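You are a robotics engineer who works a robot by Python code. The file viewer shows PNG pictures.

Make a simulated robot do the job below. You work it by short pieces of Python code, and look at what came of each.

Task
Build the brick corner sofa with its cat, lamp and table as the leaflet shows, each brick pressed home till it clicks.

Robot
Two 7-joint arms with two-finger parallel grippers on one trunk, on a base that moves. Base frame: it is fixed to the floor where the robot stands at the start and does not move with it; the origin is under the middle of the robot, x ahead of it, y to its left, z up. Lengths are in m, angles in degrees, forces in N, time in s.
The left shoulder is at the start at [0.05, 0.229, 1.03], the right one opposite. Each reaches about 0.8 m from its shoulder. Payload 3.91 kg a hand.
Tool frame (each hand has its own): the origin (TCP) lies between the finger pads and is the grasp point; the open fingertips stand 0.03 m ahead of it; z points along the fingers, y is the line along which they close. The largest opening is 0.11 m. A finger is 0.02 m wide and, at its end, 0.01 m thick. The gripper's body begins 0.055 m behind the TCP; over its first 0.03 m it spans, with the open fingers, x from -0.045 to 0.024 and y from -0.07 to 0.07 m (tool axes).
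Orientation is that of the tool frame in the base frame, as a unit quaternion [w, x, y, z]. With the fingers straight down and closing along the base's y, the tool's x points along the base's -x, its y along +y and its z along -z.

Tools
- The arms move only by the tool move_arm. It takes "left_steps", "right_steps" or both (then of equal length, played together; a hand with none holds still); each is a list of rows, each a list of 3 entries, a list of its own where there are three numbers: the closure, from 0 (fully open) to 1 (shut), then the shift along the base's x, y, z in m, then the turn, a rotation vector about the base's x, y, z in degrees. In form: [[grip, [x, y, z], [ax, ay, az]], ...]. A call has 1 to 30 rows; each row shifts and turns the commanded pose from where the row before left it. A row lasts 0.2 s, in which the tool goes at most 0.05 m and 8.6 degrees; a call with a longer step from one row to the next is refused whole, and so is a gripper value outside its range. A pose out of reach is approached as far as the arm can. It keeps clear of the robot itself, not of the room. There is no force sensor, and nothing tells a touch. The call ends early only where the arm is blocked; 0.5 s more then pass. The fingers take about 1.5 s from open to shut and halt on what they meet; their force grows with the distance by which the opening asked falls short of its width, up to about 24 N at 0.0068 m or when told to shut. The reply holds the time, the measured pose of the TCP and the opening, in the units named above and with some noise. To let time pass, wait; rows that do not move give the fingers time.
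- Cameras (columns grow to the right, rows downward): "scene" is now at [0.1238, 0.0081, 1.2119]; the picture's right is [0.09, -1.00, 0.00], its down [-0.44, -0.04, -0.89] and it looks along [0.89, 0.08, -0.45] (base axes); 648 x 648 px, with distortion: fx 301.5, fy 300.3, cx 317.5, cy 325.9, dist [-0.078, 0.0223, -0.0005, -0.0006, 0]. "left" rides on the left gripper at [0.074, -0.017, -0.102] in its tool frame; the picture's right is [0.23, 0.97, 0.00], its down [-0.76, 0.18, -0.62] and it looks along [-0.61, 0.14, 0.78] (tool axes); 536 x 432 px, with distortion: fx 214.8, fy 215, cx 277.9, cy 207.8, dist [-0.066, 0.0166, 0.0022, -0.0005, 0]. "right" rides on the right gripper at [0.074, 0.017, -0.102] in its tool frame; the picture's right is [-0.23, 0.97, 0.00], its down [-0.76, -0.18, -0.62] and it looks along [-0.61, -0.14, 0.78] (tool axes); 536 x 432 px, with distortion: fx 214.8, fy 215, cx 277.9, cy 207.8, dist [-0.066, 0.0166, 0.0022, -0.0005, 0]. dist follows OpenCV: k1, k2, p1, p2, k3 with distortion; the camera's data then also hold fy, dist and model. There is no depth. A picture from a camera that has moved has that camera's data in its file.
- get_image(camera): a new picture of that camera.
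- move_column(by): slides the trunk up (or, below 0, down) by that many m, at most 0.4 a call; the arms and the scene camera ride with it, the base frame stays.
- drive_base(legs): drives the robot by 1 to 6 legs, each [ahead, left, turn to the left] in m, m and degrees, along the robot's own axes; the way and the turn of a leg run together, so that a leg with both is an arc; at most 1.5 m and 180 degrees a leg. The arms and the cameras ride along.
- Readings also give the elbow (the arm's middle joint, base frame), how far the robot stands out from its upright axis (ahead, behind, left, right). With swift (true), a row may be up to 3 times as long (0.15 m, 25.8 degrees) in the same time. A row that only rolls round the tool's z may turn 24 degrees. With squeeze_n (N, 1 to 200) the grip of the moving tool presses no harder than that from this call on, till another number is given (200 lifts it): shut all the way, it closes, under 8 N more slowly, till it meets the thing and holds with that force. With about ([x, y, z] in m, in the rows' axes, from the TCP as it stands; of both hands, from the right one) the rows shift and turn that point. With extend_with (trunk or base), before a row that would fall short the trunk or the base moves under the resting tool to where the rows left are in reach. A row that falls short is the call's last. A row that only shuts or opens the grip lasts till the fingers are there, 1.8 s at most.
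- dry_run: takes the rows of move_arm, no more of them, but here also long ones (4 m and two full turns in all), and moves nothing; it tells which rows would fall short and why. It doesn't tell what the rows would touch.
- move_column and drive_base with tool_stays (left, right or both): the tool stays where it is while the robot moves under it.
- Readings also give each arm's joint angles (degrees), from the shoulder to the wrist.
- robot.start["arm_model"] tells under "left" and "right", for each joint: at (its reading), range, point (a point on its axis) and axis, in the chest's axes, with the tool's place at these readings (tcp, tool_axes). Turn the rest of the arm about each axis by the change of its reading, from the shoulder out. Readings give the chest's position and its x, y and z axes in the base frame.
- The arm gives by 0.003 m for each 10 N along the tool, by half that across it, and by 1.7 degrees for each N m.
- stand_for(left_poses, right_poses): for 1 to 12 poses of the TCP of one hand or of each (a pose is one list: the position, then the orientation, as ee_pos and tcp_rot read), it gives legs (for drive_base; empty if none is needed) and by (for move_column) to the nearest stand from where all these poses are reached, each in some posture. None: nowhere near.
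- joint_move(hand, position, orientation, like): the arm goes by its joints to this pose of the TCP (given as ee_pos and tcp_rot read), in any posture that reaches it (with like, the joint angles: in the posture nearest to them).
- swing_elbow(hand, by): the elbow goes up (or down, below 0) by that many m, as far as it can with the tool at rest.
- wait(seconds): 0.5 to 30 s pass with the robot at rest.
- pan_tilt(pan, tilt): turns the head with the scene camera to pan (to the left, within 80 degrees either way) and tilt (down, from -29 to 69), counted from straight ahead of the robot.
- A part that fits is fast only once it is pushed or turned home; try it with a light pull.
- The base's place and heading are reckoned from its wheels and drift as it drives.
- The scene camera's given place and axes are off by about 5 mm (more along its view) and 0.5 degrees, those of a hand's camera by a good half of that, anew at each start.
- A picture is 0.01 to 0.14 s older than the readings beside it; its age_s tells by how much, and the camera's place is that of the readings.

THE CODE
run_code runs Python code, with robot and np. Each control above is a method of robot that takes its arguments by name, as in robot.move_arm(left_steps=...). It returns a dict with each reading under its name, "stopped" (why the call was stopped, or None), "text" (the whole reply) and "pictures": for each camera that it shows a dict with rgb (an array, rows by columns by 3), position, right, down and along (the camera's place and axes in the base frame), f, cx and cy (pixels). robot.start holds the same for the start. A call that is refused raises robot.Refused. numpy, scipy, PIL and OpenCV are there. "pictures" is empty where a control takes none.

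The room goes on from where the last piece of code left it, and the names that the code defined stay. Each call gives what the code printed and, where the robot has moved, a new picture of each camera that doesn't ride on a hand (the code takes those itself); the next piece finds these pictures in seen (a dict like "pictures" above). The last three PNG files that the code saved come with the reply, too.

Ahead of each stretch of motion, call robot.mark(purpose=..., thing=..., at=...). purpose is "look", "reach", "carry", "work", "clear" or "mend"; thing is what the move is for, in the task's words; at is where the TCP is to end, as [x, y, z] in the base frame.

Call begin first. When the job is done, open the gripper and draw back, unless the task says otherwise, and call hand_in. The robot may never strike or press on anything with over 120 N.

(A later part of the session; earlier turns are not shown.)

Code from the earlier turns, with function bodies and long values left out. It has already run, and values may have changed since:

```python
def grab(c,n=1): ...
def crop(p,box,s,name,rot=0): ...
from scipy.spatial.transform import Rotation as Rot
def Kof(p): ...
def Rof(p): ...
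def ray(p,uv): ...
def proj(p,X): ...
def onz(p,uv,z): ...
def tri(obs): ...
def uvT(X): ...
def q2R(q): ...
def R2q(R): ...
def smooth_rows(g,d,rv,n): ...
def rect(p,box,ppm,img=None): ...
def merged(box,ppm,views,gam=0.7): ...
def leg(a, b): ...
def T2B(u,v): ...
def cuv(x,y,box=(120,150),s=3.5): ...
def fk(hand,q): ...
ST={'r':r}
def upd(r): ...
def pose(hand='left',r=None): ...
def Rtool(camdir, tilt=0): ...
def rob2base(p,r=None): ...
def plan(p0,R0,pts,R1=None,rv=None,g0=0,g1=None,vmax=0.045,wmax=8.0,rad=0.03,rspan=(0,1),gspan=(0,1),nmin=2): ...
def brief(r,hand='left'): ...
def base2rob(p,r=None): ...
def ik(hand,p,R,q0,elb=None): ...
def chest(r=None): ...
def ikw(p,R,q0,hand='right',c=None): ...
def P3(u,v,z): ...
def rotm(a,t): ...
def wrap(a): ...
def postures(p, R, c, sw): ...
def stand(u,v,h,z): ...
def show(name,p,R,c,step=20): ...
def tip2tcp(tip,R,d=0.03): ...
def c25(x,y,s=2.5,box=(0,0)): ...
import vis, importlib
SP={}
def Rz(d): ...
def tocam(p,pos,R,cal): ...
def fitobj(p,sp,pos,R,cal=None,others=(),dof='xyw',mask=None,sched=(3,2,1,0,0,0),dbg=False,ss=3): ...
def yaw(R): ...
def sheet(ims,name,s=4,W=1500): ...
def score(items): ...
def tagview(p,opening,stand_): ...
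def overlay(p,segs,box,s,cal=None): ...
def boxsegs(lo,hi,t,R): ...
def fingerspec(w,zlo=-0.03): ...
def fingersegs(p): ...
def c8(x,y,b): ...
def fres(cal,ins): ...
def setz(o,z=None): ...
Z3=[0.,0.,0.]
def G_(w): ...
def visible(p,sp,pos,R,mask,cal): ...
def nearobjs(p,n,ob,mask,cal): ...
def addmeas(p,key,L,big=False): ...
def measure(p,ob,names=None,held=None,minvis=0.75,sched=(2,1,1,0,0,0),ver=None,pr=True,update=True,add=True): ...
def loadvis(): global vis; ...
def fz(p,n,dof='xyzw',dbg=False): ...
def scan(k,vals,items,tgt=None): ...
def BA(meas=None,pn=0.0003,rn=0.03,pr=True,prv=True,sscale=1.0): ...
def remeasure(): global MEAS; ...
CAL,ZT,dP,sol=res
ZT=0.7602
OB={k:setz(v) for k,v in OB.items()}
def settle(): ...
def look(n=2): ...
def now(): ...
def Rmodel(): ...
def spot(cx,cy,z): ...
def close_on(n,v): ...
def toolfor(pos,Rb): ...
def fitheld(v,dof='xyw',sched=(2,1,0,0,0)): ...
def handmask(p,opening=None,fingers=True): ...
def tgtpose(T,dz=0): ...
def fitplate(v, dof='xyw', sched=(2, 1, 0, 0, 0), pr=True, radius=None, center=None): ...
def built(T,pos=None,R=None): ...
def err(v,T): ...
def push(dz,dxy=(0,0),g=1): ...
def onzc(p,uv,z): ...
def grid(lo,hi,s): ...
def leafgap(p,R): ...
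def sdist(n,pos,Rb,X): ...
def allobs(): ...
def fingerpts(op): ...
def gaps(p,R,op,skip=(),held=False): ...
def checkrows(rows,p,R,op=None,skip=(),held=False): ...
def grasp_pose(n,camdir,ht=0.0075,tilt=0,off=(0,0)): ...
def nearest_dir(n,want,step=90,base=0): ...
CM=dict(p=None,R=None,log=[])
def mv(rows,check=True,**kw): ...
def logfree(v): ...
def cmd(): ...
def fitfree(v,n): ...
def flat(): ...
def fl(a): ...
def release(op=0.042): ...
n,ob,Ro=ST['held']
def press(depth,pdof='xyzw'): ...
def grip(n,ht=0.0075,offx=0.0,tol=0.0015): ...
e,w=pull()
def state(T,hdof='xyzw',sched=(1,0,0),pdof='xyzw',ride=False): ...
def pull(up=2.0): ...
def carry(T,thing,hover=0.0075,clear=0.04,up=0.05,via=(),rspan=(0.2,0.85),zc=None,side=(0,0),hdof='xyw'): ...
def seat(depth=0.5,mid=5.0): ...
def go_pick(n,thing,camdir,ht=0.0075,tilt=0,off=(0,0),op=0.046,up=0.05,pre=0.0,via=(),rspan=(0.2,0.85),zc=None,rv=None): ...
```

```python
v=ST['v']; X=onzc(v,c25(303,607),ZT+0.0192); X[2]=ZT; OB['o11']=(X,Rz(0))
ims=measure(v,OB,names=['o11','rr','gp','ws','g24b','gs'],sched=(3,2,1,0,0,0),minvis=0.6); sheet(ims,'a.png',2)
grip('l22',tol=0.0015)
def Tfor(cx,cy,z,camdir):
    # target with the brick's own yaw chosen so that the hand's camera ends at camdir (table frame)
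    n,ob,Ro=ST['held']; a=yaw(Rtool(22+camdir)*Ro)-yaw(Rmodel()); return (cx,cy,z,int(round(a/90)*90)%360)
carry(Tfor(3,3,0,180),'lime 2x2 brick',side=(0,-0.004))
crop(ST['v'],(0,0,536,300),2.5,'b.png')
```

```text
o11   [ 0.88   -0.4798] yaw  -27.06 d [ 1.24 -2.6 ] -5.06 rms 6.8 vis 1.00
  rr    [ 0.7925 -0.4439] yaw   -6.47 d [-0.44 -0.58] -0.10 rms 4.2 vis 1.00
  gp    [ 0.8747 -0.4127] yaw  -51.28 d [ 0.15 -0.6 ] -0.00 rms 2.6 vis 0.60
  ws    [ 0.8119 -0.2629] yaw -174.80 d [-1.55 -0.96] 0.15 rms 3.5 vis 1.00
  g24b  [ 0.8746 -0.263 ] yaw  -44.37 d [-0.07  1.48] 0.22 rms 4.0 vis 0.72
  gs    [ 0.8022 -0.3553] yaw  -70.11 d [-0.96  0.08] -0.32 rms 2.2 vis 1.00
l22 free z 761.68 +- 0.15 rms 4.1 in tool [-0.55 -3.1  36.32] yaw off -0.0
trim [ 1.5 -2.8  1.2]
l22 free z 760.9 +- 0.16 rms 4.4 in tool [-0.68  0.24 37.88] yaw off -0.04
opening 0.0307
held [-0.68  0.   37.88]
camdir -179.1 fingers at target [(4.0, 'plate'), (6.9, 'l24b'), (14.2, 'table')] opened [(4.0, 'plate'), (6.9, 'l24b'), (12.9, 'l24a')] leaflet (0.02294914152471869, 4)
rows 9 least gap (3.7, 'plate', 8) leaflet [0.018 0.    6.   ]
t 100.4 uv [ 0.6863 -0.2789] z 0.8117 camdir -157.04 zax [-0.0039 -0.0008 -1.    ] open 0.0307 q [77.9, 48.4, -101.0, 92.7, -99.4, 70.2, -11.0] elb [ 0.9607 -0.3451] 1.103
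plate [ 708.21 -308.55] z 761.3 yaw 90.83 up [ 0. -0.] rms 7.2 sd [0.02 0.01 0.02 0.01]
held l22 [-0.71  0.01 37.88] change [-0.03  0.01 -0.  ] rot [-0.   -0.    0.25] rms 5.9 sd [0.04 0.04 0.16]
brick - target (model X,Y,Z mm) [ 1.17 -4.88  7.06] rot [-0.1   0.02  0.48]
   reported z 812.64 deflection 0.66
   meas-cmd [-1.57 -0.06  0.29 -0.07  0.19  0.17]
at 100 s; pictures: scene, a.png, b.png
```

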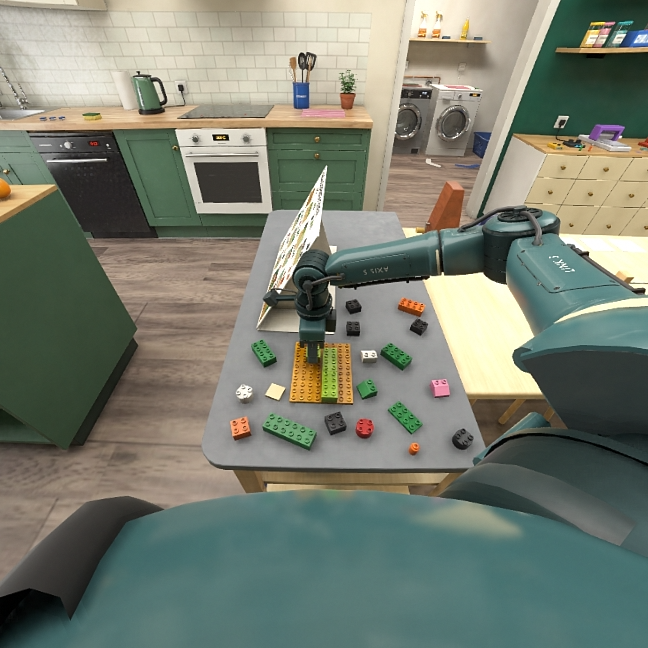

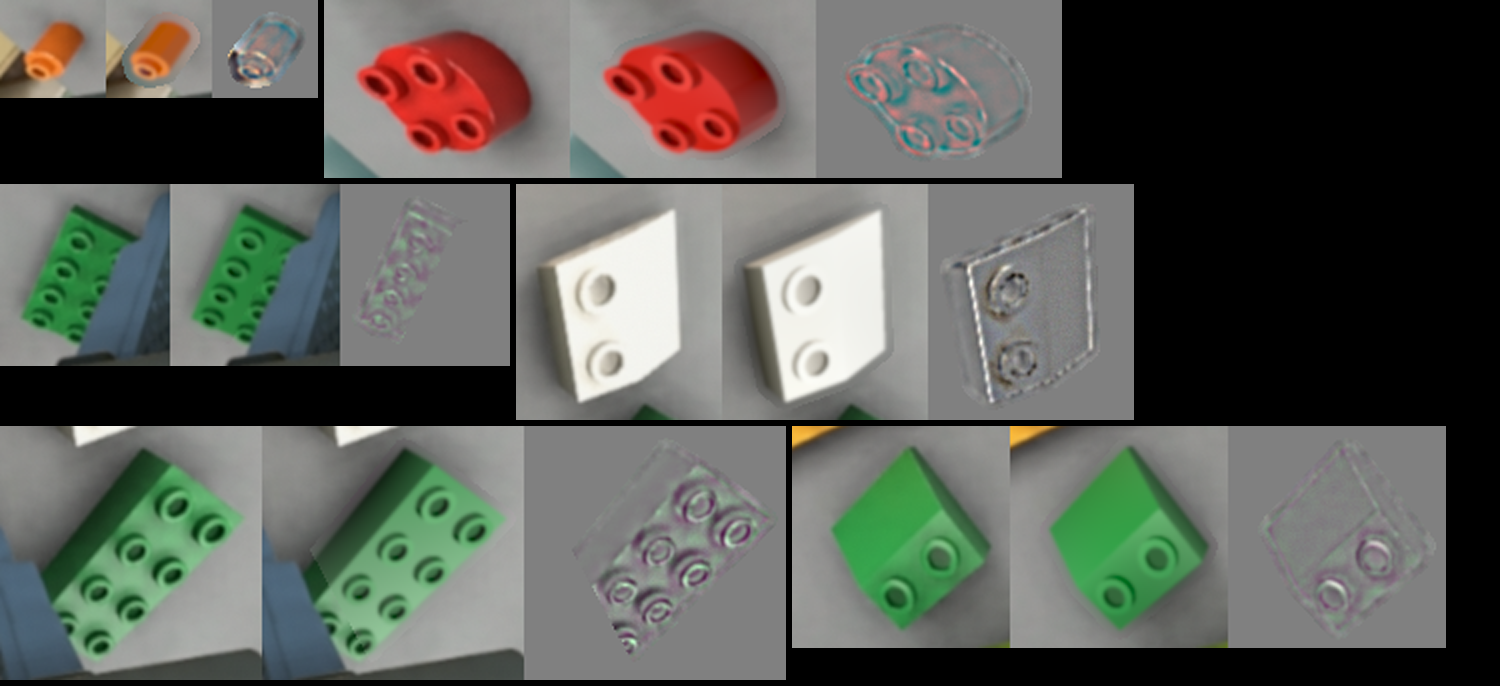

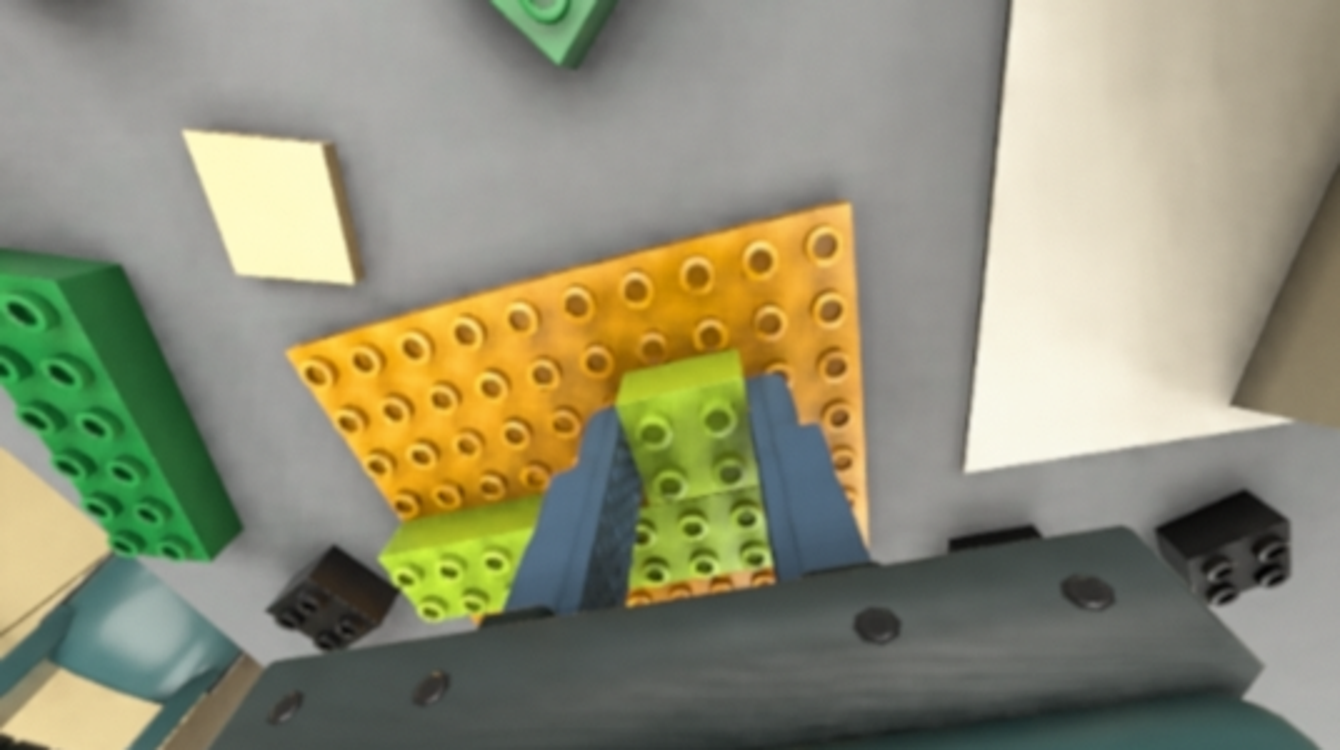

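```python
def finish(depths=(7,10,13),op=0.042,lat=0.7,rel=True):
    e,w=seat()
    if np.hypot(e[0],e[1])>lat or e[2]>4.3 or abs(w[2])>1.2: print('NOT ALIGNED'); return False
    for d in depths:
        e,w=press(d)
        if e[2]<0.8 or np.hypot(e[0],e[1])>lat: break
    if e[2]>=0.8: print('NOT HOME'); return False
    z0=OB['plate'][0][2]; e,w=pull()
    if e[2]>0.7: print('CAME LOOSE?'); return False
    print('HOLDS'); ST['vpull']=ST['v']
    if rel: release(op)
    return True
v0=ST['v']; measure(v0,OB,names=['tile','g26','k1','k3'],sched=(3,2,1,0,0,0),minvis=0.55)
ok=finish()
crop(ST['v'],(0,0,536,300),2.5,'b.png')
```

```text
tile  [ 0.6142 -0.3688] yaw  -18.57 d [-1.03  0.57] -0.09 rms 2.8 vis 1.00
  g26   [ 0.6536 -0.4558] yaw  -20.73 d [-0.03 -0.87] -0.01 rms 3.0 vis 0.84
  k1    [ 0.7387 -0.4358] yaw   22.88 d [1.92 1.31] -0.78 rms 2.7 vis 0.88
  k3    [ 0.784 -0.096] yaw   24.51 d [0.85 2.27] 0.58 rms 2.2 vis 0.80
plate [ 707.52 -309.66] z 760.81 yaw 90.74 up [ 0. -0.] rms 6.4 sd [0.01 0.01 0.02 0.01]
held l22 [-0.71  0.01 37.84] change [ 0.    0.   -0.04] rot [0. 0. 0.] rms 5.4 sd [0.07]
brick - target (model X,Y,Z mm) [-0.78 -0.18  4.34] rot [-0.23 -0.03 -0.02]
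   reported z 809.39 deflection 3.84
NOT ALIGNED
at 101 s; pictures: scene, b.png
```

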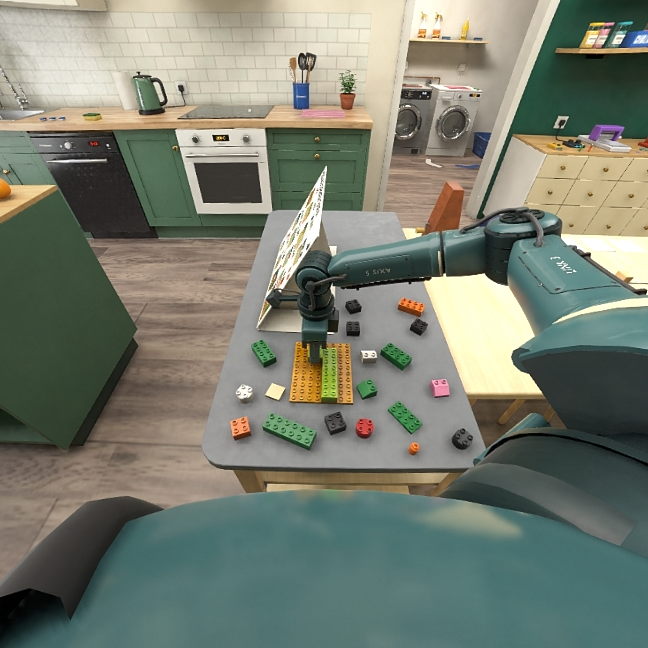

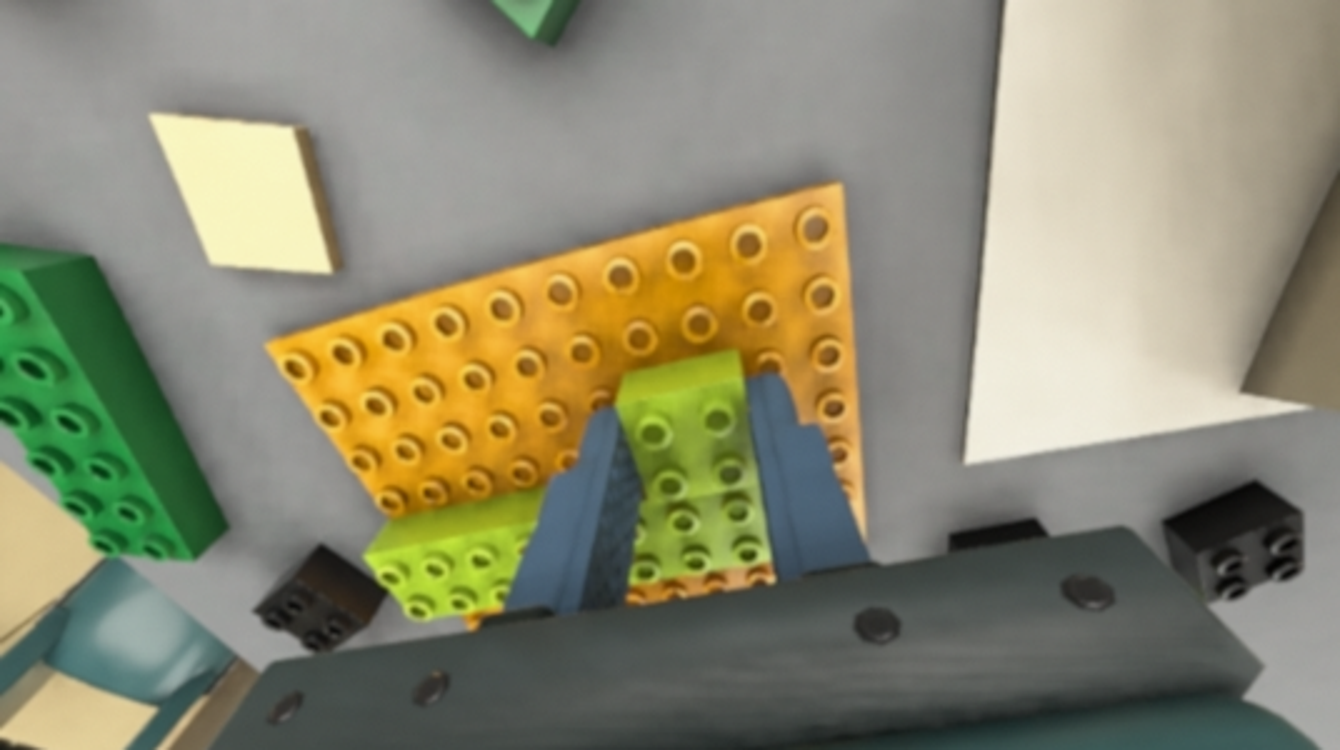

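```python
def nudge(gain=1.15,ease=2.0):
    e,w=ST['e']; lat=Rmodel().apply([-e[0]*gain,-e[1]*gain,0])/1000
    mv([[1,fl(lat*0.5+[0,0,ease/1000]),[0,0,float(-w[2]) if abs(w[2])>0.3 else 0.]],[1,fl(lat*0.5),Z3],[1,[0,0,-ease/1000],Z3]],check=False); return state(ST['T'],hdof='z')
e,w=nudge()
```

```text
plate [ 707.53 -309.75] z 760.8 yaw 90.73 up [ 0. -0.] rms 6.8 sd [0.01 0.01 0.02 0.01]
held l22 [-0.71  0.01 37.85] change [-0.   -0.    0.01] rot [0. 0. 0.] rms 5.8 sd [0.07]
brick - target (model X,Y,Z mm) [-0.76 -0.19  4.32] rot [-0.25 -0.03 -0.  ]
   reported z 809.37 deflection 3.81
at 102 s; pictures: scene
```

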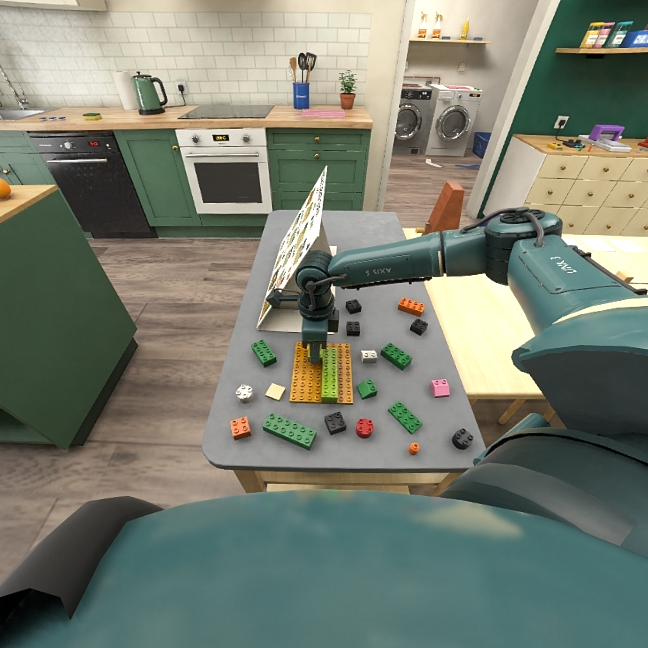

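```python
mv([[1,[0,0,0.0042],Z3]],check=False); e,w=state(ST['T'],hdof='z')
print((ST['v']['tcp'][0]-CM['p'])*1000, ST['r']['right_joint angles'])
```

```text
plate [ 708.43 -309.67] z 760.47 yaw 90.6 up [ 0. -0.] rms 6.9 sd [0.01 0.01 0.02 0.01]
held l22 [-0.71  0.01 37.86] change [-0.   -0.    0.01] rot [0. 0. 0.] rms 5.8 sd [0.07]
brick - target (model X,Y,Z mm) [ 0.1  -0.15  5.24] rot [-0.14  0.08  0.23]
   reported z 809.97 deflection 0.22
[-1.4213 -0.3282 -0.0222] [77.6, 49.0, -100.9, 92.9, -99.6, 70.0, -10.9]
at 103 s; pictures: scene
```

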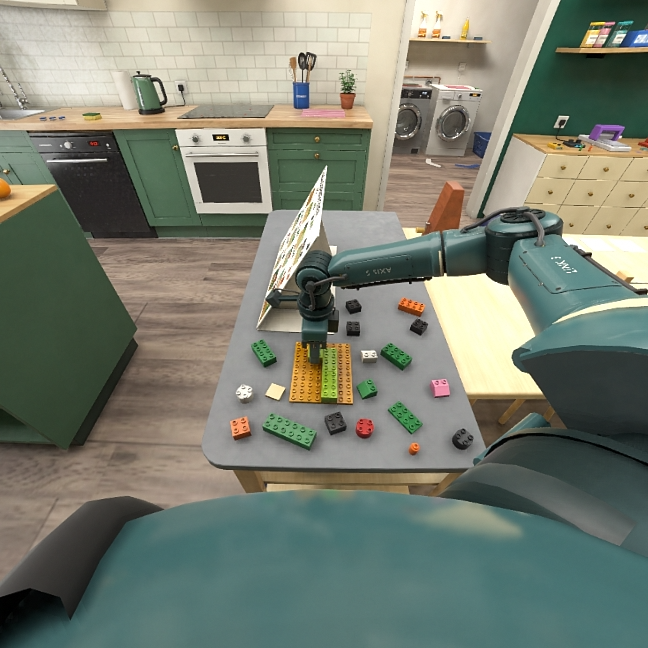

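```python
def align(mid=5.6,tol=0.35,tries=3):
    for i in range(tries):
        e,w=ST['e']
        if np.hypot(e[0],e[1])<tol and abs(w[2])<0.5 and e[2]<8.5: return True
        Rm=Rmodel(); n,ob,Ro=ST['held']; R=ST['v']['tcp'][1]
        wv=Rm.apply(-w*([0.6,0.6,1] if i==0 else [0,0,1])); piv=R.apply(ob); comp=piv-Rot.from_rotvec(np.radians(wv)).apply(piv)
        d=Rm.apply([-e[0],-e[1],mid-e[2]])/1000+comp
        mv([[1,fl(d),fl(wv)]],check=False); state(ST['T'],hdof='z')
    e,w=ST['e']; return np.hypot(e[0],e[1])<0.5
def seat(depth=1.0):
    e,w=ST['e']; ST['zfree']=CM['p'][2]-e[2]/1000
    mv([[1,[0,0,float(depth-e[2])/1000],Z3]],check=False); return state(ST['T'],hdof='z')
def finish(depths=(7,10,13),op=0.042,lat=0.55,rel=True):
    robot.mark(purpose='work',thing=ST['thing'],at=fl(tgtpose(ST['T'])[0]))
    if not align(): print('NO ALIGN'); return False
    e,w=seat()
    if np.hypot(e[0],e[1])>lat or abs(w[2])>1.2: print('NOT ALIGNED'); return False
    for d in depths:
        e,w=press(d)
        if e[2]<0.8 or np.hypot(e[0],e[1])>lat: break
    if e[2]>=0.8: print('NOT HOME'); return False
    e,w=pull()
    if e[2]>0.7: print('CAME LOOSE?'); return False
    print('HOLDS'); ST['vpull']=ST['v']
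    if rel: release(op)
    return True
ok=finish()
crop(ST['v'],(0,0,536,300),2.5,'b.png')
```

```text
plate [ 708.34 -308.55] z 761.21 yaw 90.47 up [ 0. -0.] rms 7.2 sd [0.01 0.01 0.02 0.01]
held l22 [-0.71  0.01 37.86] change [ 0.  0. -0.] rot [0. 0. 0.] rms 6.9 sd [0.07]
brick - target (model X,Y,Z mm) [-0.08 -0.1   3.42] rot [-0.2   0.13  0.35]
   reported z 808.89 deflection 3.38
plate [ 708.51 -308.91] z 759.81 yaw 90.45 up [ 0. -0.] rms 7.1 sd [0.01 0.01 0.02 0.01]
held l22 [-0.71  0.01 37.82] change [ 0.    0.   -0.03] rot [0. 0. 0.] rms 6.6 sd [0.07]
brick - target (model X,Y,Z mm) [-0.11 -0.15  0.22] rot [-0.16  0.1   0.3 ]
   reported z 804.25 deflection 6.74
plate [ 708.8  -308.91] z 760.32 yaw 90.55 up [ 0.002 -0.002] rms 6.6 sd [0.01 0.01 0.02 0.02 0.03 0.01]
held l22 [-0.71  0.01 37.83] change [-0. -0.  0.] rot [0. 0. 0.] rms 6.2 sd [0.07]
brick - target (model X,Y,Z mm) [-0.1  -0.1   0.05] rot [-0.14 -0.05  0.27]
   reported z 804.69 deflection -1.82
HOLDS
plate [ 708.37 -308.  ] z 760.89 yaw 90.55 up [-0. -0.] rms 6.5 sd [0.01 0.01 0.02 0.01]
at 105 s; pictures: scene, b.png
```

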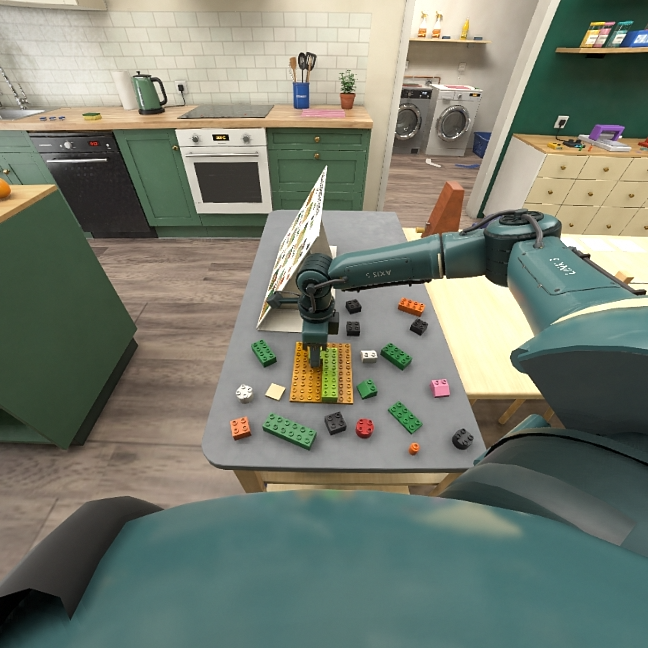

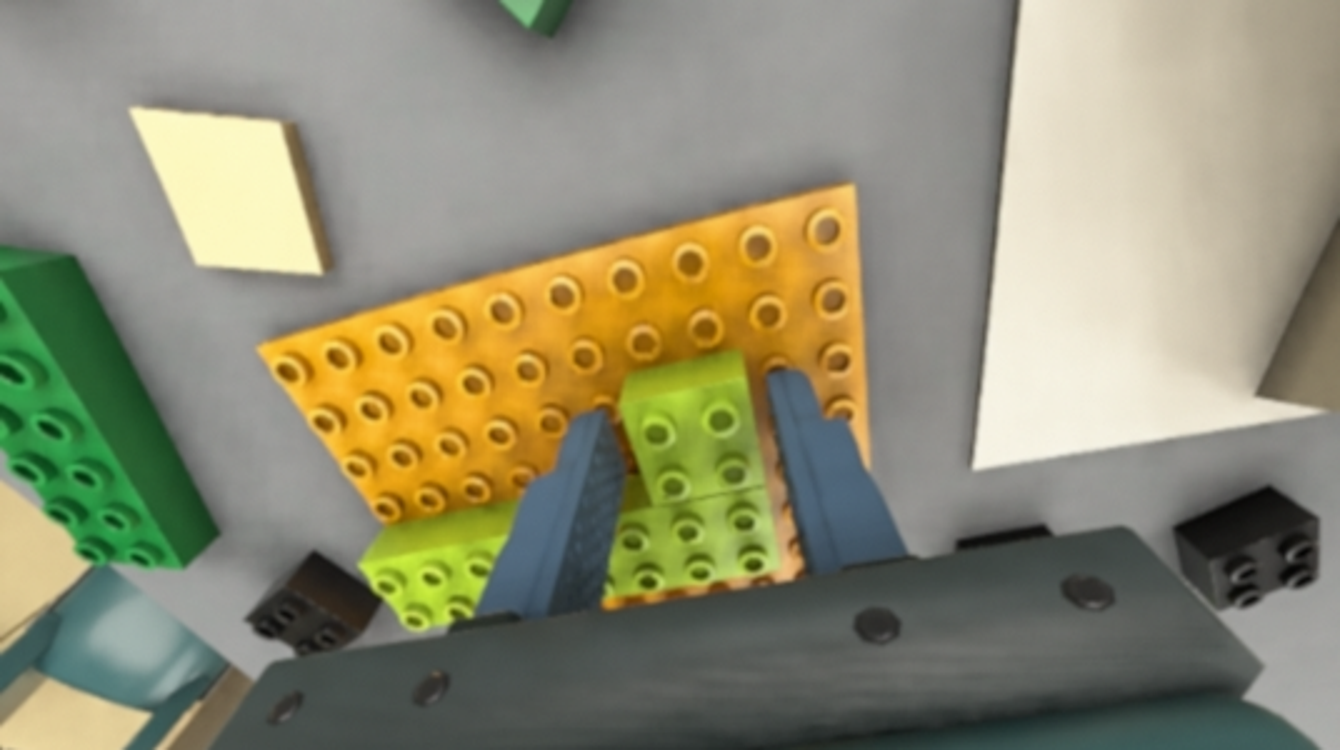

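```python
pull.__defaults__=(3.5,)
go_pick('k1','black 2x2 brick',nearest_dir('k1',203),ht=0.009,tilt=10,op=0.048)
crop(ST['v'],(0,0,536,300),2.5,'a.png')
grip('k1',ht=0.009,tol=0.0018)
carry(Tfor(1,3,0,270),'black 2x2 brick',side=(-0.003,0))
crop(ST['v'],(0,0,536,300),2.5,'b.png'); sheet(ST['ims'],'c.png',1.8)
```

```text
fingers at grasp [(7.3, 'table'), (7.4, 'l24a'), (11.7, 'plate')] leaflet (np.float64(0.18653320545646118), 0)
rows 9 least gap (3.7, 'l22', 0) leaflet [0.018 0.    1.   ]
t 107.3 uv [ 0.732 -0.439] z 0.7975 camdir -135.53 zax [ 0.1237  0.1238 -0.9846] open 0.0477 q [76.2, 47.9, -111.1, 123.3, -115.9, 80.2, 2.4] elb [ 0.9637 -0.35  ] 1.0962
landed [-1.68 -1.3  -0.38]
   meas-cmd [-2.13 -0.91 -0.62  0.14  0.03 -0.11]
  k1    [ 0.7378 -0.4354] yaw   23.08 d [-0.93  0.36] 0.20 rms 3.0 vis 1.00
k1 free z 759.39 +- 0.23 rms 3.0 in tool [-0.29  0.18 39.66] yaw off 0.44
opening 0.0303
held [-0.29  0.   39.66]
camdir -89.4 fingers at target [(2.6, 'l22'), (2.6, 'l24b'), (3.8, 'plate')] opened [(2.6, 'l24b'), (3.8, 'plate'), (5.8, 'l22')] leaflet (0.029814931686453397, 4)
rows 14 least gap (2.2, 'table', 0) leaflet [ 0.025  4.    11.   ]
t 111.1 uv [ 0.6903 -0.2495] z 0.8136 camdir -67.55 zax [-0.0654  0.1707 -0.9831] open 0.0303 q [84.7, 47.8, -110.7, 94.1, -107.3, 64.7, -94.3] elb [ 0.9589 -0.3428] 1.1243
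plate [ 709.08 -309.25] z 760.04 yaw 90.45 up [-0.  0.] rms 7.1 sd [0.01 0.01 0.02 0.01]
held k1 [-0.6  -0.32 39.72] change [-0.31 -0.32  0.06] rot [ 0.   -0.   -0.21] rms 5.0 sd [0.05 0.04 0.17]
brick - target (model X,Y,Z mm) [-4.17 -1.09  7.17] rot [ 0.26  0.2  -0.11]
   reported z 812.57 deflection -0.52
   meas-cmd [-1.26 -0.59 -0.82  0.19 -0.14  0.05]
at 111 s; pictures: scene, a.png, b.png, c.png
```

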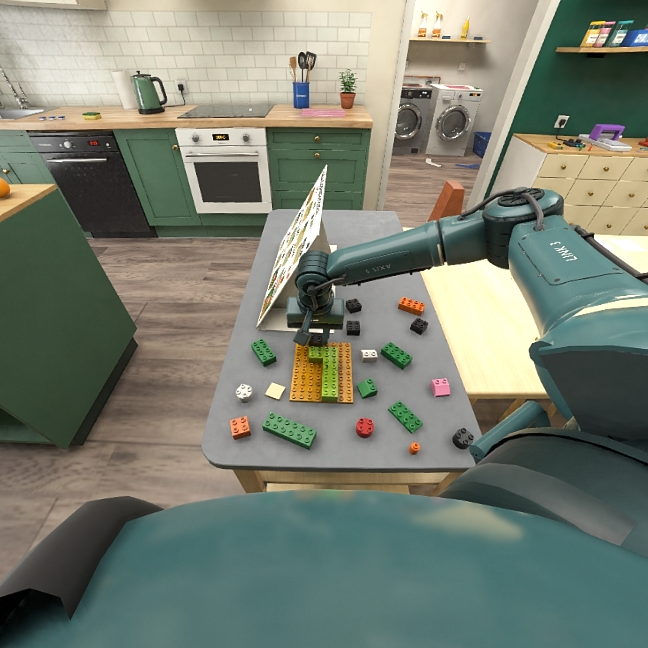

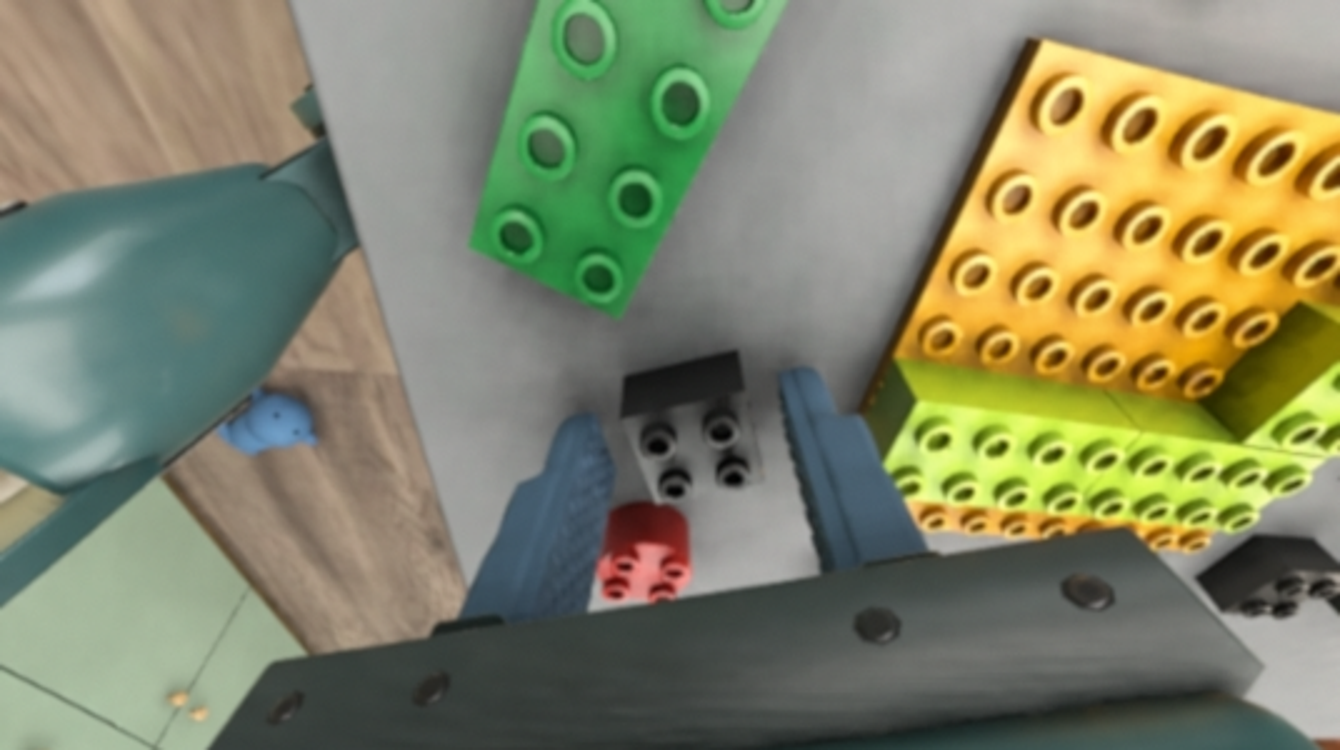

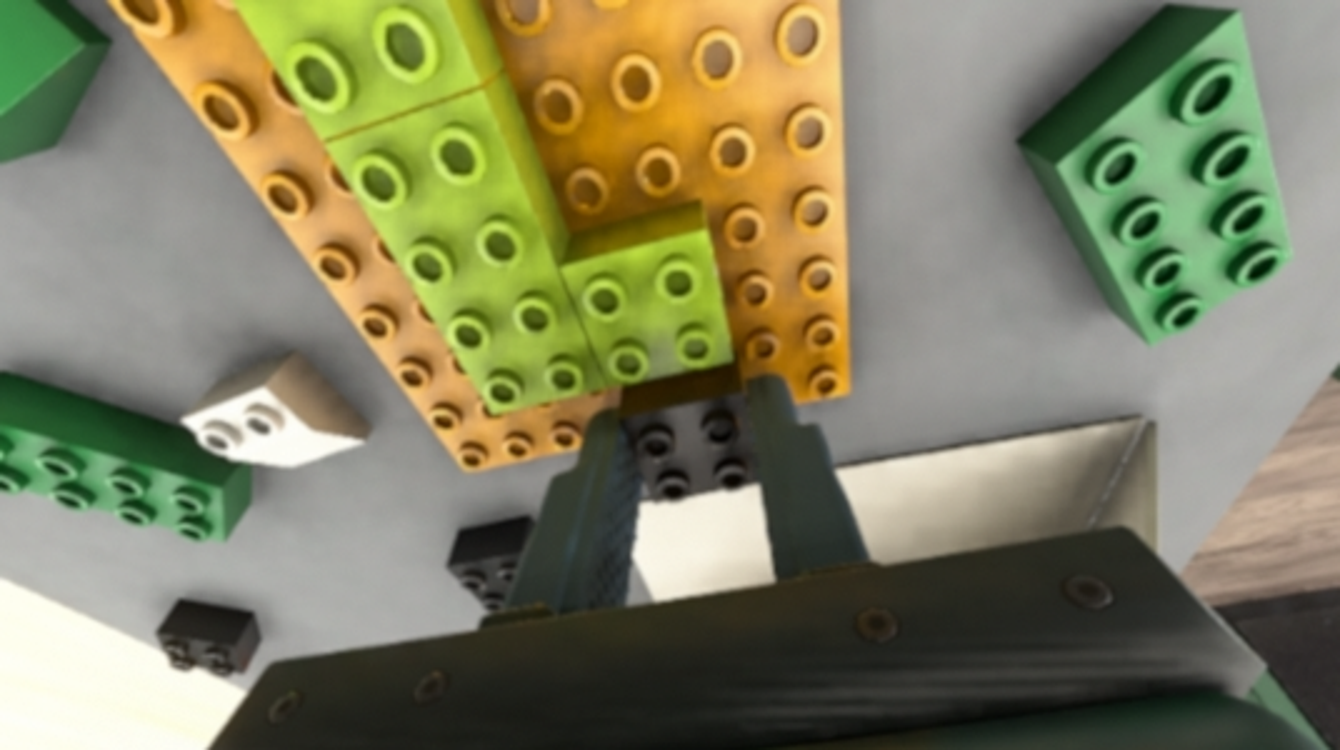

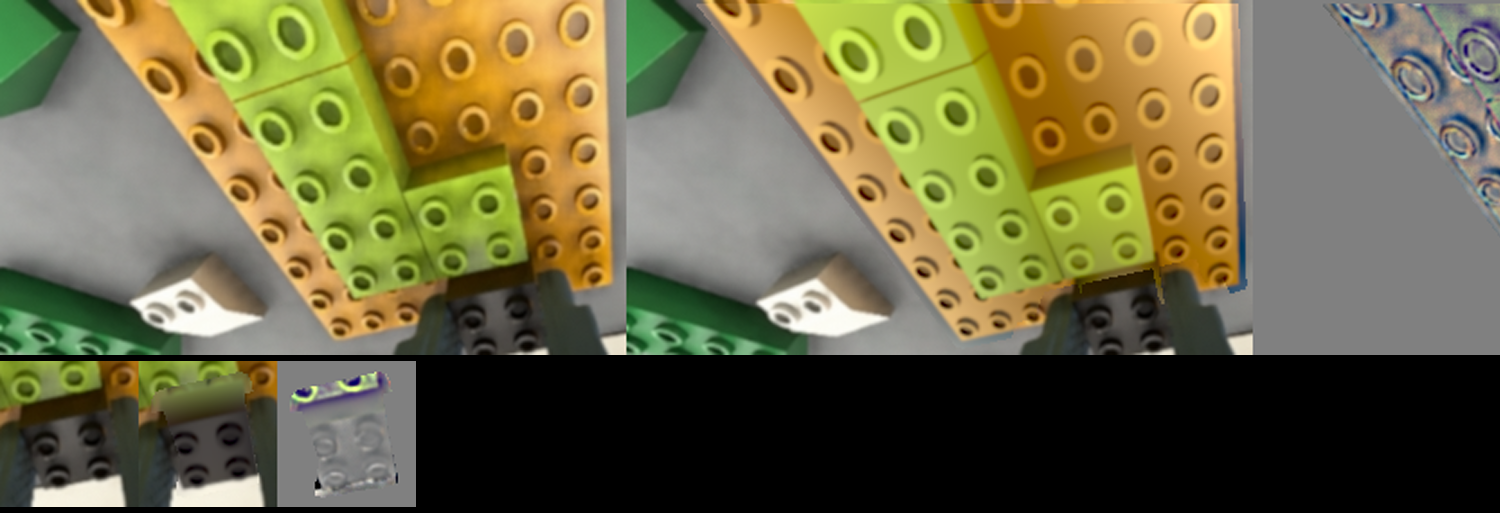

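```python
def fitheld(v,dof='xyw',sched=(2,1,0,0,0)):
    n,ob,Ro=ST['held']; t,R=v['tcp']; mask=handmask(v,fingers=True); o2=allobs(); o2[n]=(t+R.apply(ob),R*Ro)
    L=fitobj(v,SP[n],*o2[n],cal=CAL,others=nearobjs(v,n,o2,mask,CAL),mask=mask,dof=dof,sched=sched,dbg=True)
    ob2=R.inv().apply(L['pos']-t); print('held',n,(ob2*1000).round(2),'change',((ob2-ob)*1000).round(2),'rot',(L['R']*(R*Ro).inv()).as_rotvec(degrees=True).round(2),'rms',round(L['rms'],1),'sd',(L['sd']*[1000 if c in 'xyz' else 57.3 for c in dof]).round(2))
    return (n,ob2,R.inv()*L['R']),L
e,w=state(ST['T'],hdof='xyw'); measure(ST['v'],OB,names=['g24a','k2'],sched=(3,2,1,0,0,0))
ok=finish()
crop(ST['v'],(0,0,536,300),2.5,'b.png')
```

```text
plate [ 709.08 -309.25] z 760.04 yaw 90.45 up [-0.  0.] rms 6.7 sd [0.01 0.01 0.02 0.01]
held k1 [-0.57 -0.32 39.71] change [ 0.03 -0.   -0.01] rot [-0.   -0.    0.12] rms 3.0 sd [0.03 0.03 0.1 ]
brick - target (model X,Y,Z mm) [-4.14 -1.09  7.17] rot [0.26 0.2  0.  ]
   reported z 812.57 deflection -0.44
  g24a  [ 0.574  -0.2721] yaw  -52.57 d [-1.95 -2.04] 0.77 rms 7.8 vis 1.00
  k2    [ 0.9457 -0.1659] yaw  -38.71 d [-0.01 -0.9 ] 0.06 rms 3.5 vis 0.96
plate [ 709.67 -308.35] z 759.75 yaw 90.53 up [-0.  0.] rms 7.8 sd [0.01 0.01 0.02 0.01]
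held k1 [-0.55 -0.32 39.8 ] change [ 0.02 -0.    0.09] rot [-0.  0.  0.] rms 4.3 sd [0.04]
brick - target (model X,Y,Z mm) [-0.58  0.11  5.71] rot [-0.45 -0.29 -0.04]
   reported z 810.98 deflection -0.48
plate [ 709.71 -308.54] z 759.79 yaw 90.56 up [-0.  0.] rms 7.5 sd [0.01 0.01 0.02 0.01]
held k1 [-0.51 -0.32 40.01] change [ 0.04 -0.    0.21] rot [0. 0. 0.] rms 3.8 sd [0.04]
brick - target (model X,Y,Z mm) [-0.59  0.12  5.38] rot [-0.44 -0.28 -0.05]
   reported z 810.9 deflection -0.45
plate [ 708.38 -309.31] z 760.59 yaw 90.83 up [-0.  0.] rms 7.6 sd [0.01 0.01 0.02 0.01]
held k1 [-0.52 -0.32 39.99] change [-0.    0.   -0.02] rot [0. 0. 0.] rms 3.6 sd [0.06]
brick - target (model X,Y,Z mm) [-0.59 -0.34  5.38] rot [-0.33 -0.25 -0.25]
   reported z 811.67 deflection 0.1
NO ALIGN
at 112 s; pictures: scene, b.png
```

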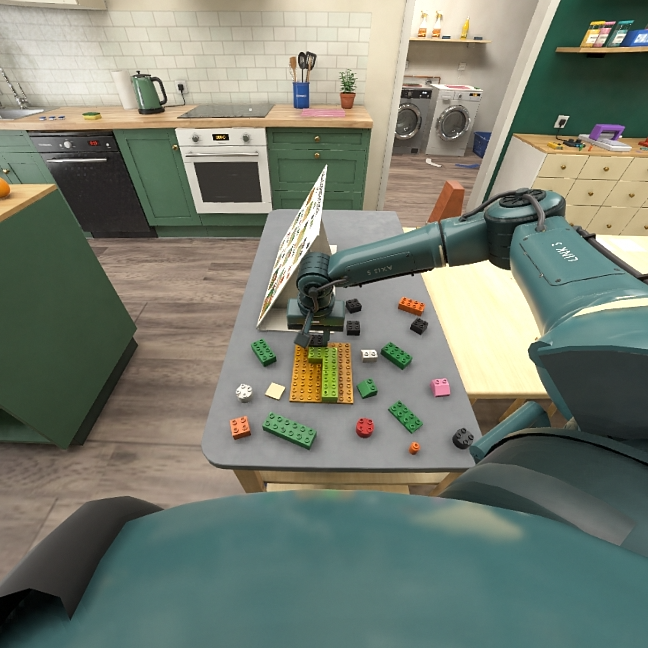

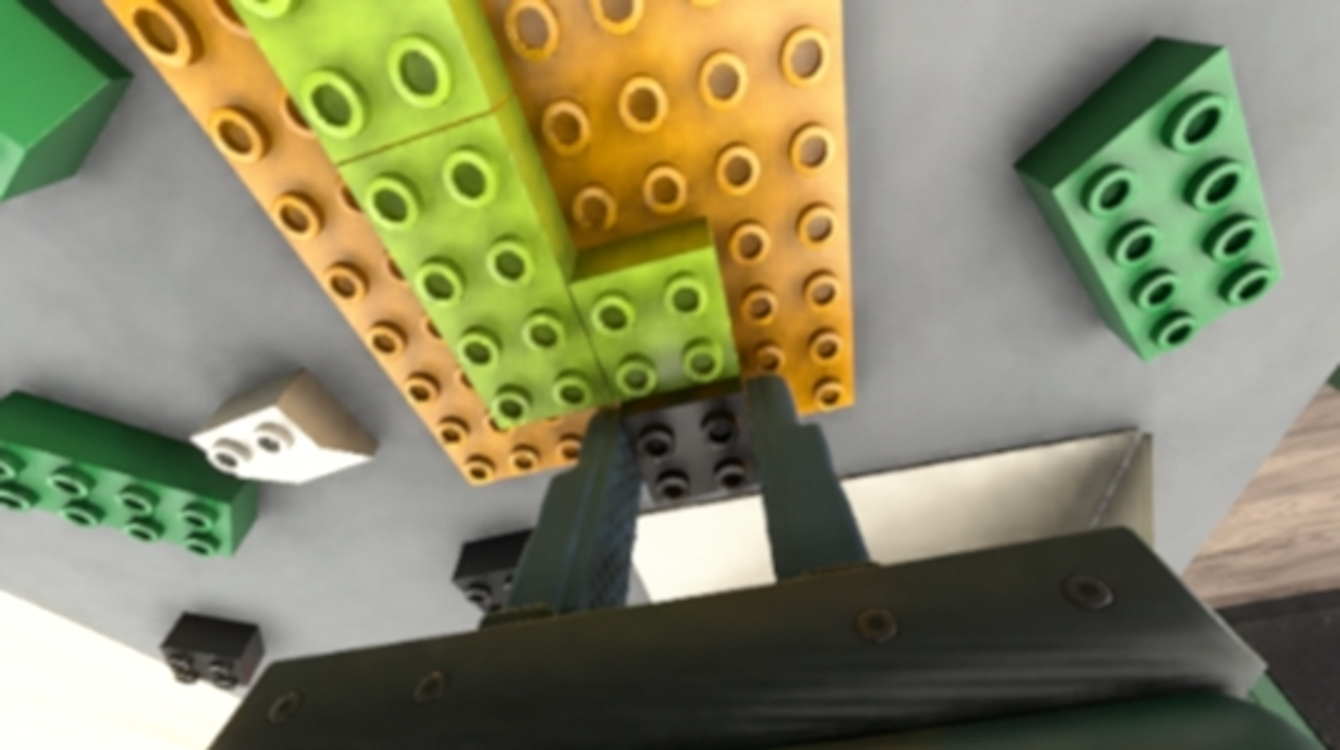

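```python
def along_ray(dz):
    # moves the held brick's estimate along the line of sight so that it ends dz higher
    n,ob,Ro=ST['held']; v=ST['v']; t,R=v['tcp']; o,M=vis.cam(v,CAL); top=t+R.apply(ob)+[0,0,SP[n].get('h',0.0192)*0.85]; d=o-top
    ST['held']=(n,ob+R.inv().apply(d*dz/d[2]),Ro); ST['e']=err(v,ST['T'])
along_ray(0.0012)
e,w=ST['e']; mv([[1,fl(Rmodel().apply([-0.0003,0.0003,0])),Z3]],check=False) if False else None
e,w=ST['e']; ST['zfree']=CM['p'][2]-e[2]/1000
mv([[1,fl(Rmodel().apply([-e[0]/1000,-e[1]/1000,(1.0-e[2])/1000])),Z3]],check=False); e,w=state(ST['T'],hdof='z')
```

```text
brick - target (model X,Y,Z mm) [ 0.42 -0.52  6.58] rot [-0.33 -0.25 -0.25]
plate [ 708.05 -310.5 ] z 761.13 yaw 90.66 up [-0. -0.] rms 7.2 sd [0.01 0.01 0.02 0.01]
held k1 [ 0.28 -0.13 38.68] change [ 0.01 -0.    0.05] rot [0. 0. 0.] rms 3.1 sd [0.05]
brick - target (model X,Y,Z mm) [-0.    0.13  2.69] rot [-0.25 -0.03 -0.11]
   reported z 808.35 deflection 2.36
at 113 s; pictures: scene
```

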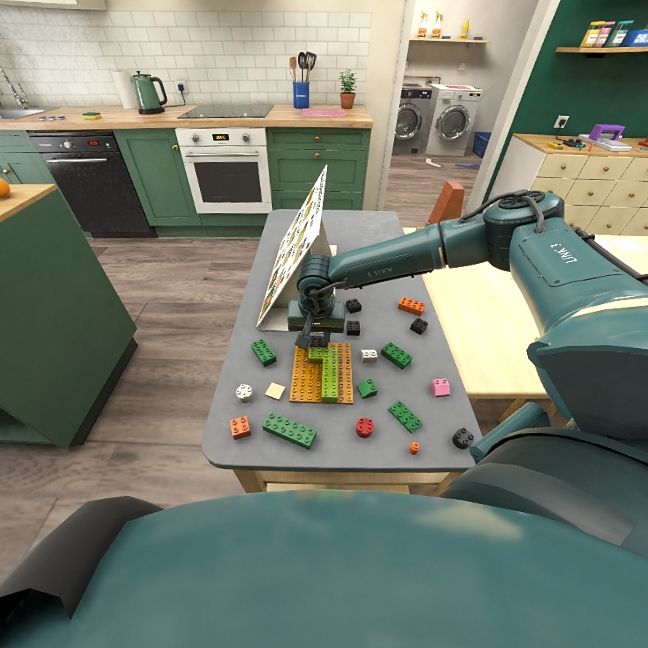

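```python
def presshome(depths=(7,10,13),op=0.042,lat=0.7,rel=True,up=3.5):
    e,w=ST['e']; h0=e[2]
    for d in depths:
        e,w=press(d)
        if h0-e[2]>2.3 or np.hypot(e[0],e[1])>lat: break
    if h0-e[2]<=2.3 or e[2]>1.2: print('NOT HOME'); return False
    h1=e[2]; z0=ST['v']['tcp'][0][2]; e,w=pull(up); print('hand rose',round((ST['v']['tcp'][0][2]-z0)*1000,2))
    if e[2]-h1>0.5: print('CAME LOOSE?'); return False
    print('HOLDS'); ST['vpull']=ST['v']
    if rel: release(op)
    return True
def finish(depths=(7,10,13),op=0.042,lat=0.55,rel=True,tol=0.4,up=3.5):
    robot.mark(purpose='work',thing=ST['thing'],at=fl(tgtpose(ST['T'])[0]))
    if not align(tol=tol,tries=2): print('NO ALIGN'); return False
    e,w=seat()
    if np.hypot(e[0],e[1])>lat or abs(w[2])>1.2: print('NOT ALIGNED'); return False
    return presshome(depths,op,rel=rel,up=up)
ok=presshome()
crop(ST['v'],(0,0,536,300),2.5,'b.png')
```

```text
plate [ 709.39 -310.05] z 758.91 yaw 90.64 up [-0. -0.] rms 7.4 sd [0.01 0.01 0.01 0.01]
held k1 [ 0.26 -0.13 38.6 ] change [-0.01  0.   -0.08] rot [0. 0. 0.] rms 3.2 sd [0.05]
brick - target (model X,Y,Z mm) [-0.    0.05 -0.38] rot [-0.23  0.04 -0.18]
   reported z 802.97 deflection 4.98
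plate [ 707.86 -310.42] z 763.16 yaw 90.61 up [-0.0014 -0.0006] rms 7.3 sd [0.01 0.01 0.02 0.02 0.02 0.01]
held k1 [ 0.26 -0.13 38.57] change [-0.01  0.   -0.03] rot [0. 0. 0.] rms 3.3 sd [0.06]
brick - target (model X,Y,Z mm) [ 0.03  0.04 -0.41] rot [-0.27 -0.05 -0.19]
   reported z 807.14 deflection -1.35
hand rose 4.17
HOLDS
plate [ 708.42 -310.91] z 759.46 yaw 90.58 up [0. 0.] rms 7.4 sd [0.01 0.01 0.01 0.01]
at 115 s; pictures: scene, b.png
```

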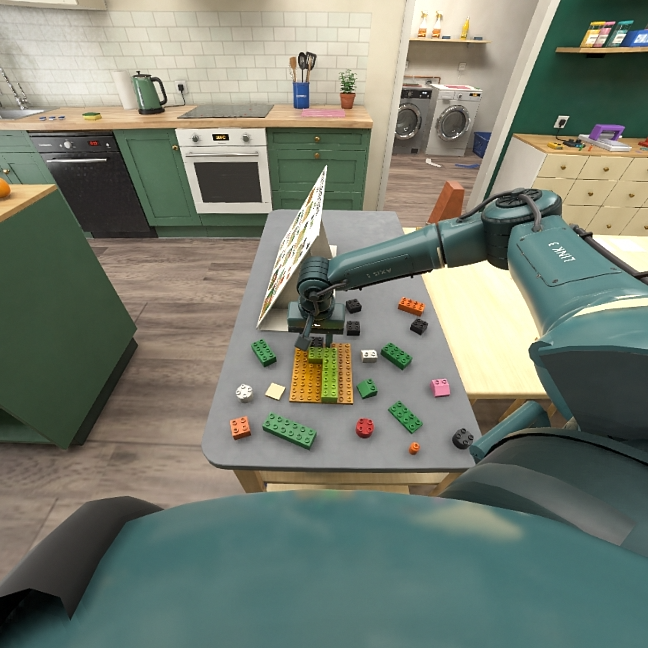

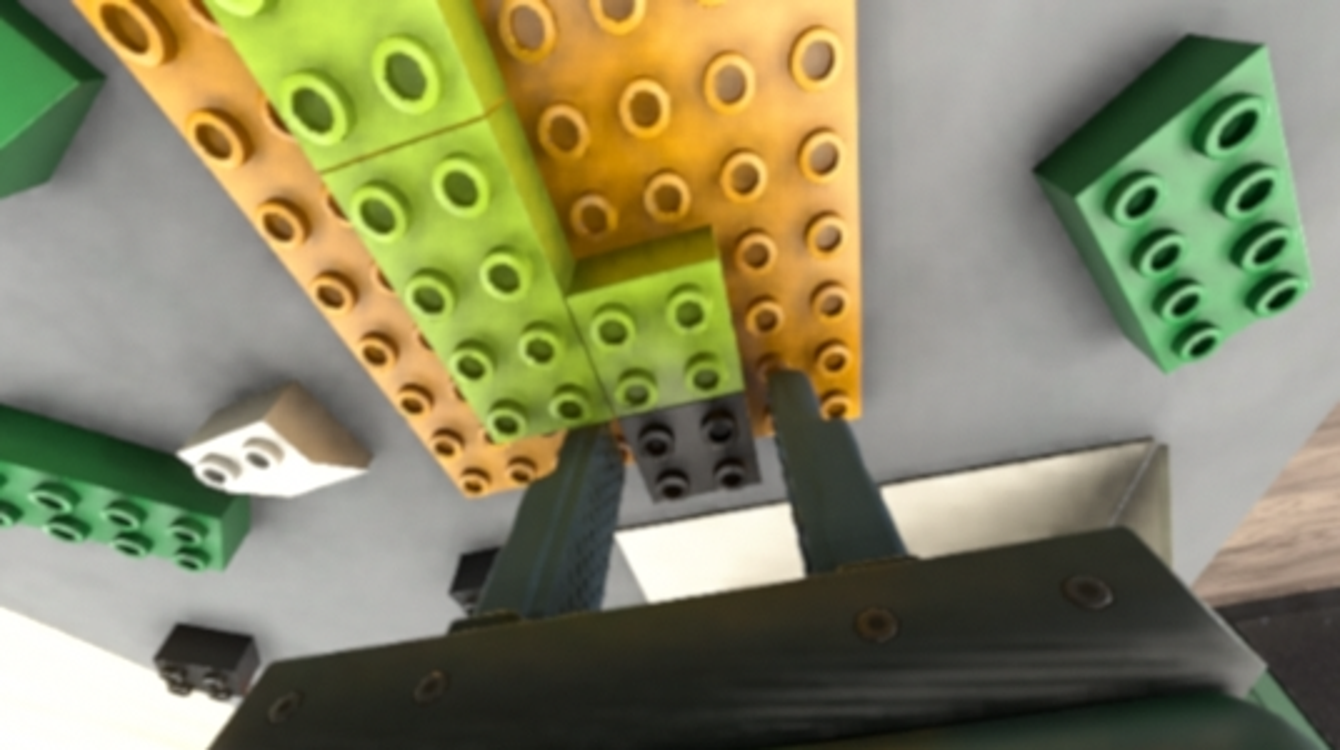

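```python
BIAS={'k':0.0014}
def grip(n,ht=0.0075,offx=0.0,tol=0.0018,tolxy=0.0035,g=1):
    def meas(v):
        L=fitfree(v,n); b=L['pos'].copy(); bz=BIAS.get(n,BIAS.get(n[0],0)); o,M=vis.cam(v,CAL); d=o-(b+[0,0,0.016]); b=b+d*bz/d[2]
        if abs(b[2]-ZT)>0.0025: b=OB[n][0].copy(); print('free z distrusted')
        return b,L['R']
    v=ST['v']; b,Rb=meas(v); t,R=v['tcp']
    xd=R.as_matrix()[:,0]*[1,1,0]; xd/=np.linalg.norm(xd); want=tip2tcp(b+xd*offx+[0,0,ht],R); d=want-t
    if abs(d[2])>tol or np.linalg.norm(d[:2])>tolxy:
        print('trim',(d*1000).round(1)); mv([[ST['g'],fl(d),Z3]],check=False); v=look(); b,Rb=meas(v); t,R=v['tcp']
    r=mv([[g,Z3,Z3]],check=False); print('opening',r['right_opening'])
    ob=R.inv().apply(b-t); ob[1]=0
    dy=0 if SP[n]['kind']=='round' else (yaw(Rb)-yaw(R)+45)%90-45
    ST['held']=(n,ob,R.inv()*Rz(yaw(Rb)-dy)); OB.pop(n); print('held',(ob*1000).round(2))
go_pick('k2','black 2x2 brick',nearest_dir('k2',231),op=0.05,up=0.055)
crop(ST['v'],(0,0,536,300),2.5,'a.png')
grip('k2')
carry(Tfor(4,7,0,180),'black 2x2 brick',side=(0,0.0035))
crop(ST['v'],(0,0,536,300),2.5,'b.png')
```

```text
fingers at grasp [(7.5, 'table'), (90.7, 'g24b'), (109.3, 'k3')] leaflet (np.float64(0.17984151004934693), 0)
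rows 11 least gap (3.9, 'k1', 0) leaflet [0.022 4.    2.   ]
t 117.7 uv [ 0.9449 -0.1661] z 0.7968 camdir -106.99 zax [ 0.0056 -0.0008 -1.    ] open 0.0498 q [81.0, 71.8, -110.2, 73.8, -84.6, 61.9, -106.7] elb [ 1.0759 -0.3947] 1.1281
landed [-0.66  0.47  0.34]
   meas-cmd [-1.47  0.54 -0.03  0.11 -0.15 -0.19]
  k2    [ 0.9444 -0.1651] yaw  -38.41 d [-1.35  0.8 ] 0.31 rms 3.0 vis 1.00
k2 free z 759.49 +- 0.27 rms 3.0 in tool [ 0.19  0.78 38.55] yaw off 0.44
opening 0.0307
held [ 0.97  0.   37.15]
camdir -179.4 fingers at target [(3.2, 'plate'), (7.2, 'l24b'), (8.3, 'l24a')] opened [(3.2, 'plate'), (7.2, 'l24a'), (7.2, 'l24b')] leaflet (0.048578249080150494, 1)
rows 10 least gap (3.7, 'plate', 9) leaflet [0.046 1.    7.   ]
t 120.9 uv [ 0.7602 -0.2936] z 0.8109 camdir -157.51 zax [ 0.0035 -0.0075 -1.    ] open 0.0307 q [83.8, 60.4, -110.7, 103.5, -99.4, 65.5, -11.6] elb [ 1.0218 -0.3652] 1.1278
plate [ 708.58 -311.57] z 760.94 yaw 90.57 up [-0. -0.] rms 7.9 sd [0.01 0.   0.01 0.  ]
held k2 [ 0.71  0.   37.15] change [-0.26  0.    0.  ] rot [0.   0.   0.27] rms 2.7 sd [0.06 0.06 0.21]
brick - target (model X,Y,Z mm) [1.08 2.54 7.46] rot [-0.09 -0.08  0.26]
   reported z 811.95 deflection 0.7
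   meas-cmd [-1.17 -1.84  0.36 -0.06  0.06 -0.  ]
at 121 s; pictures: scene, a.png, b.png
```

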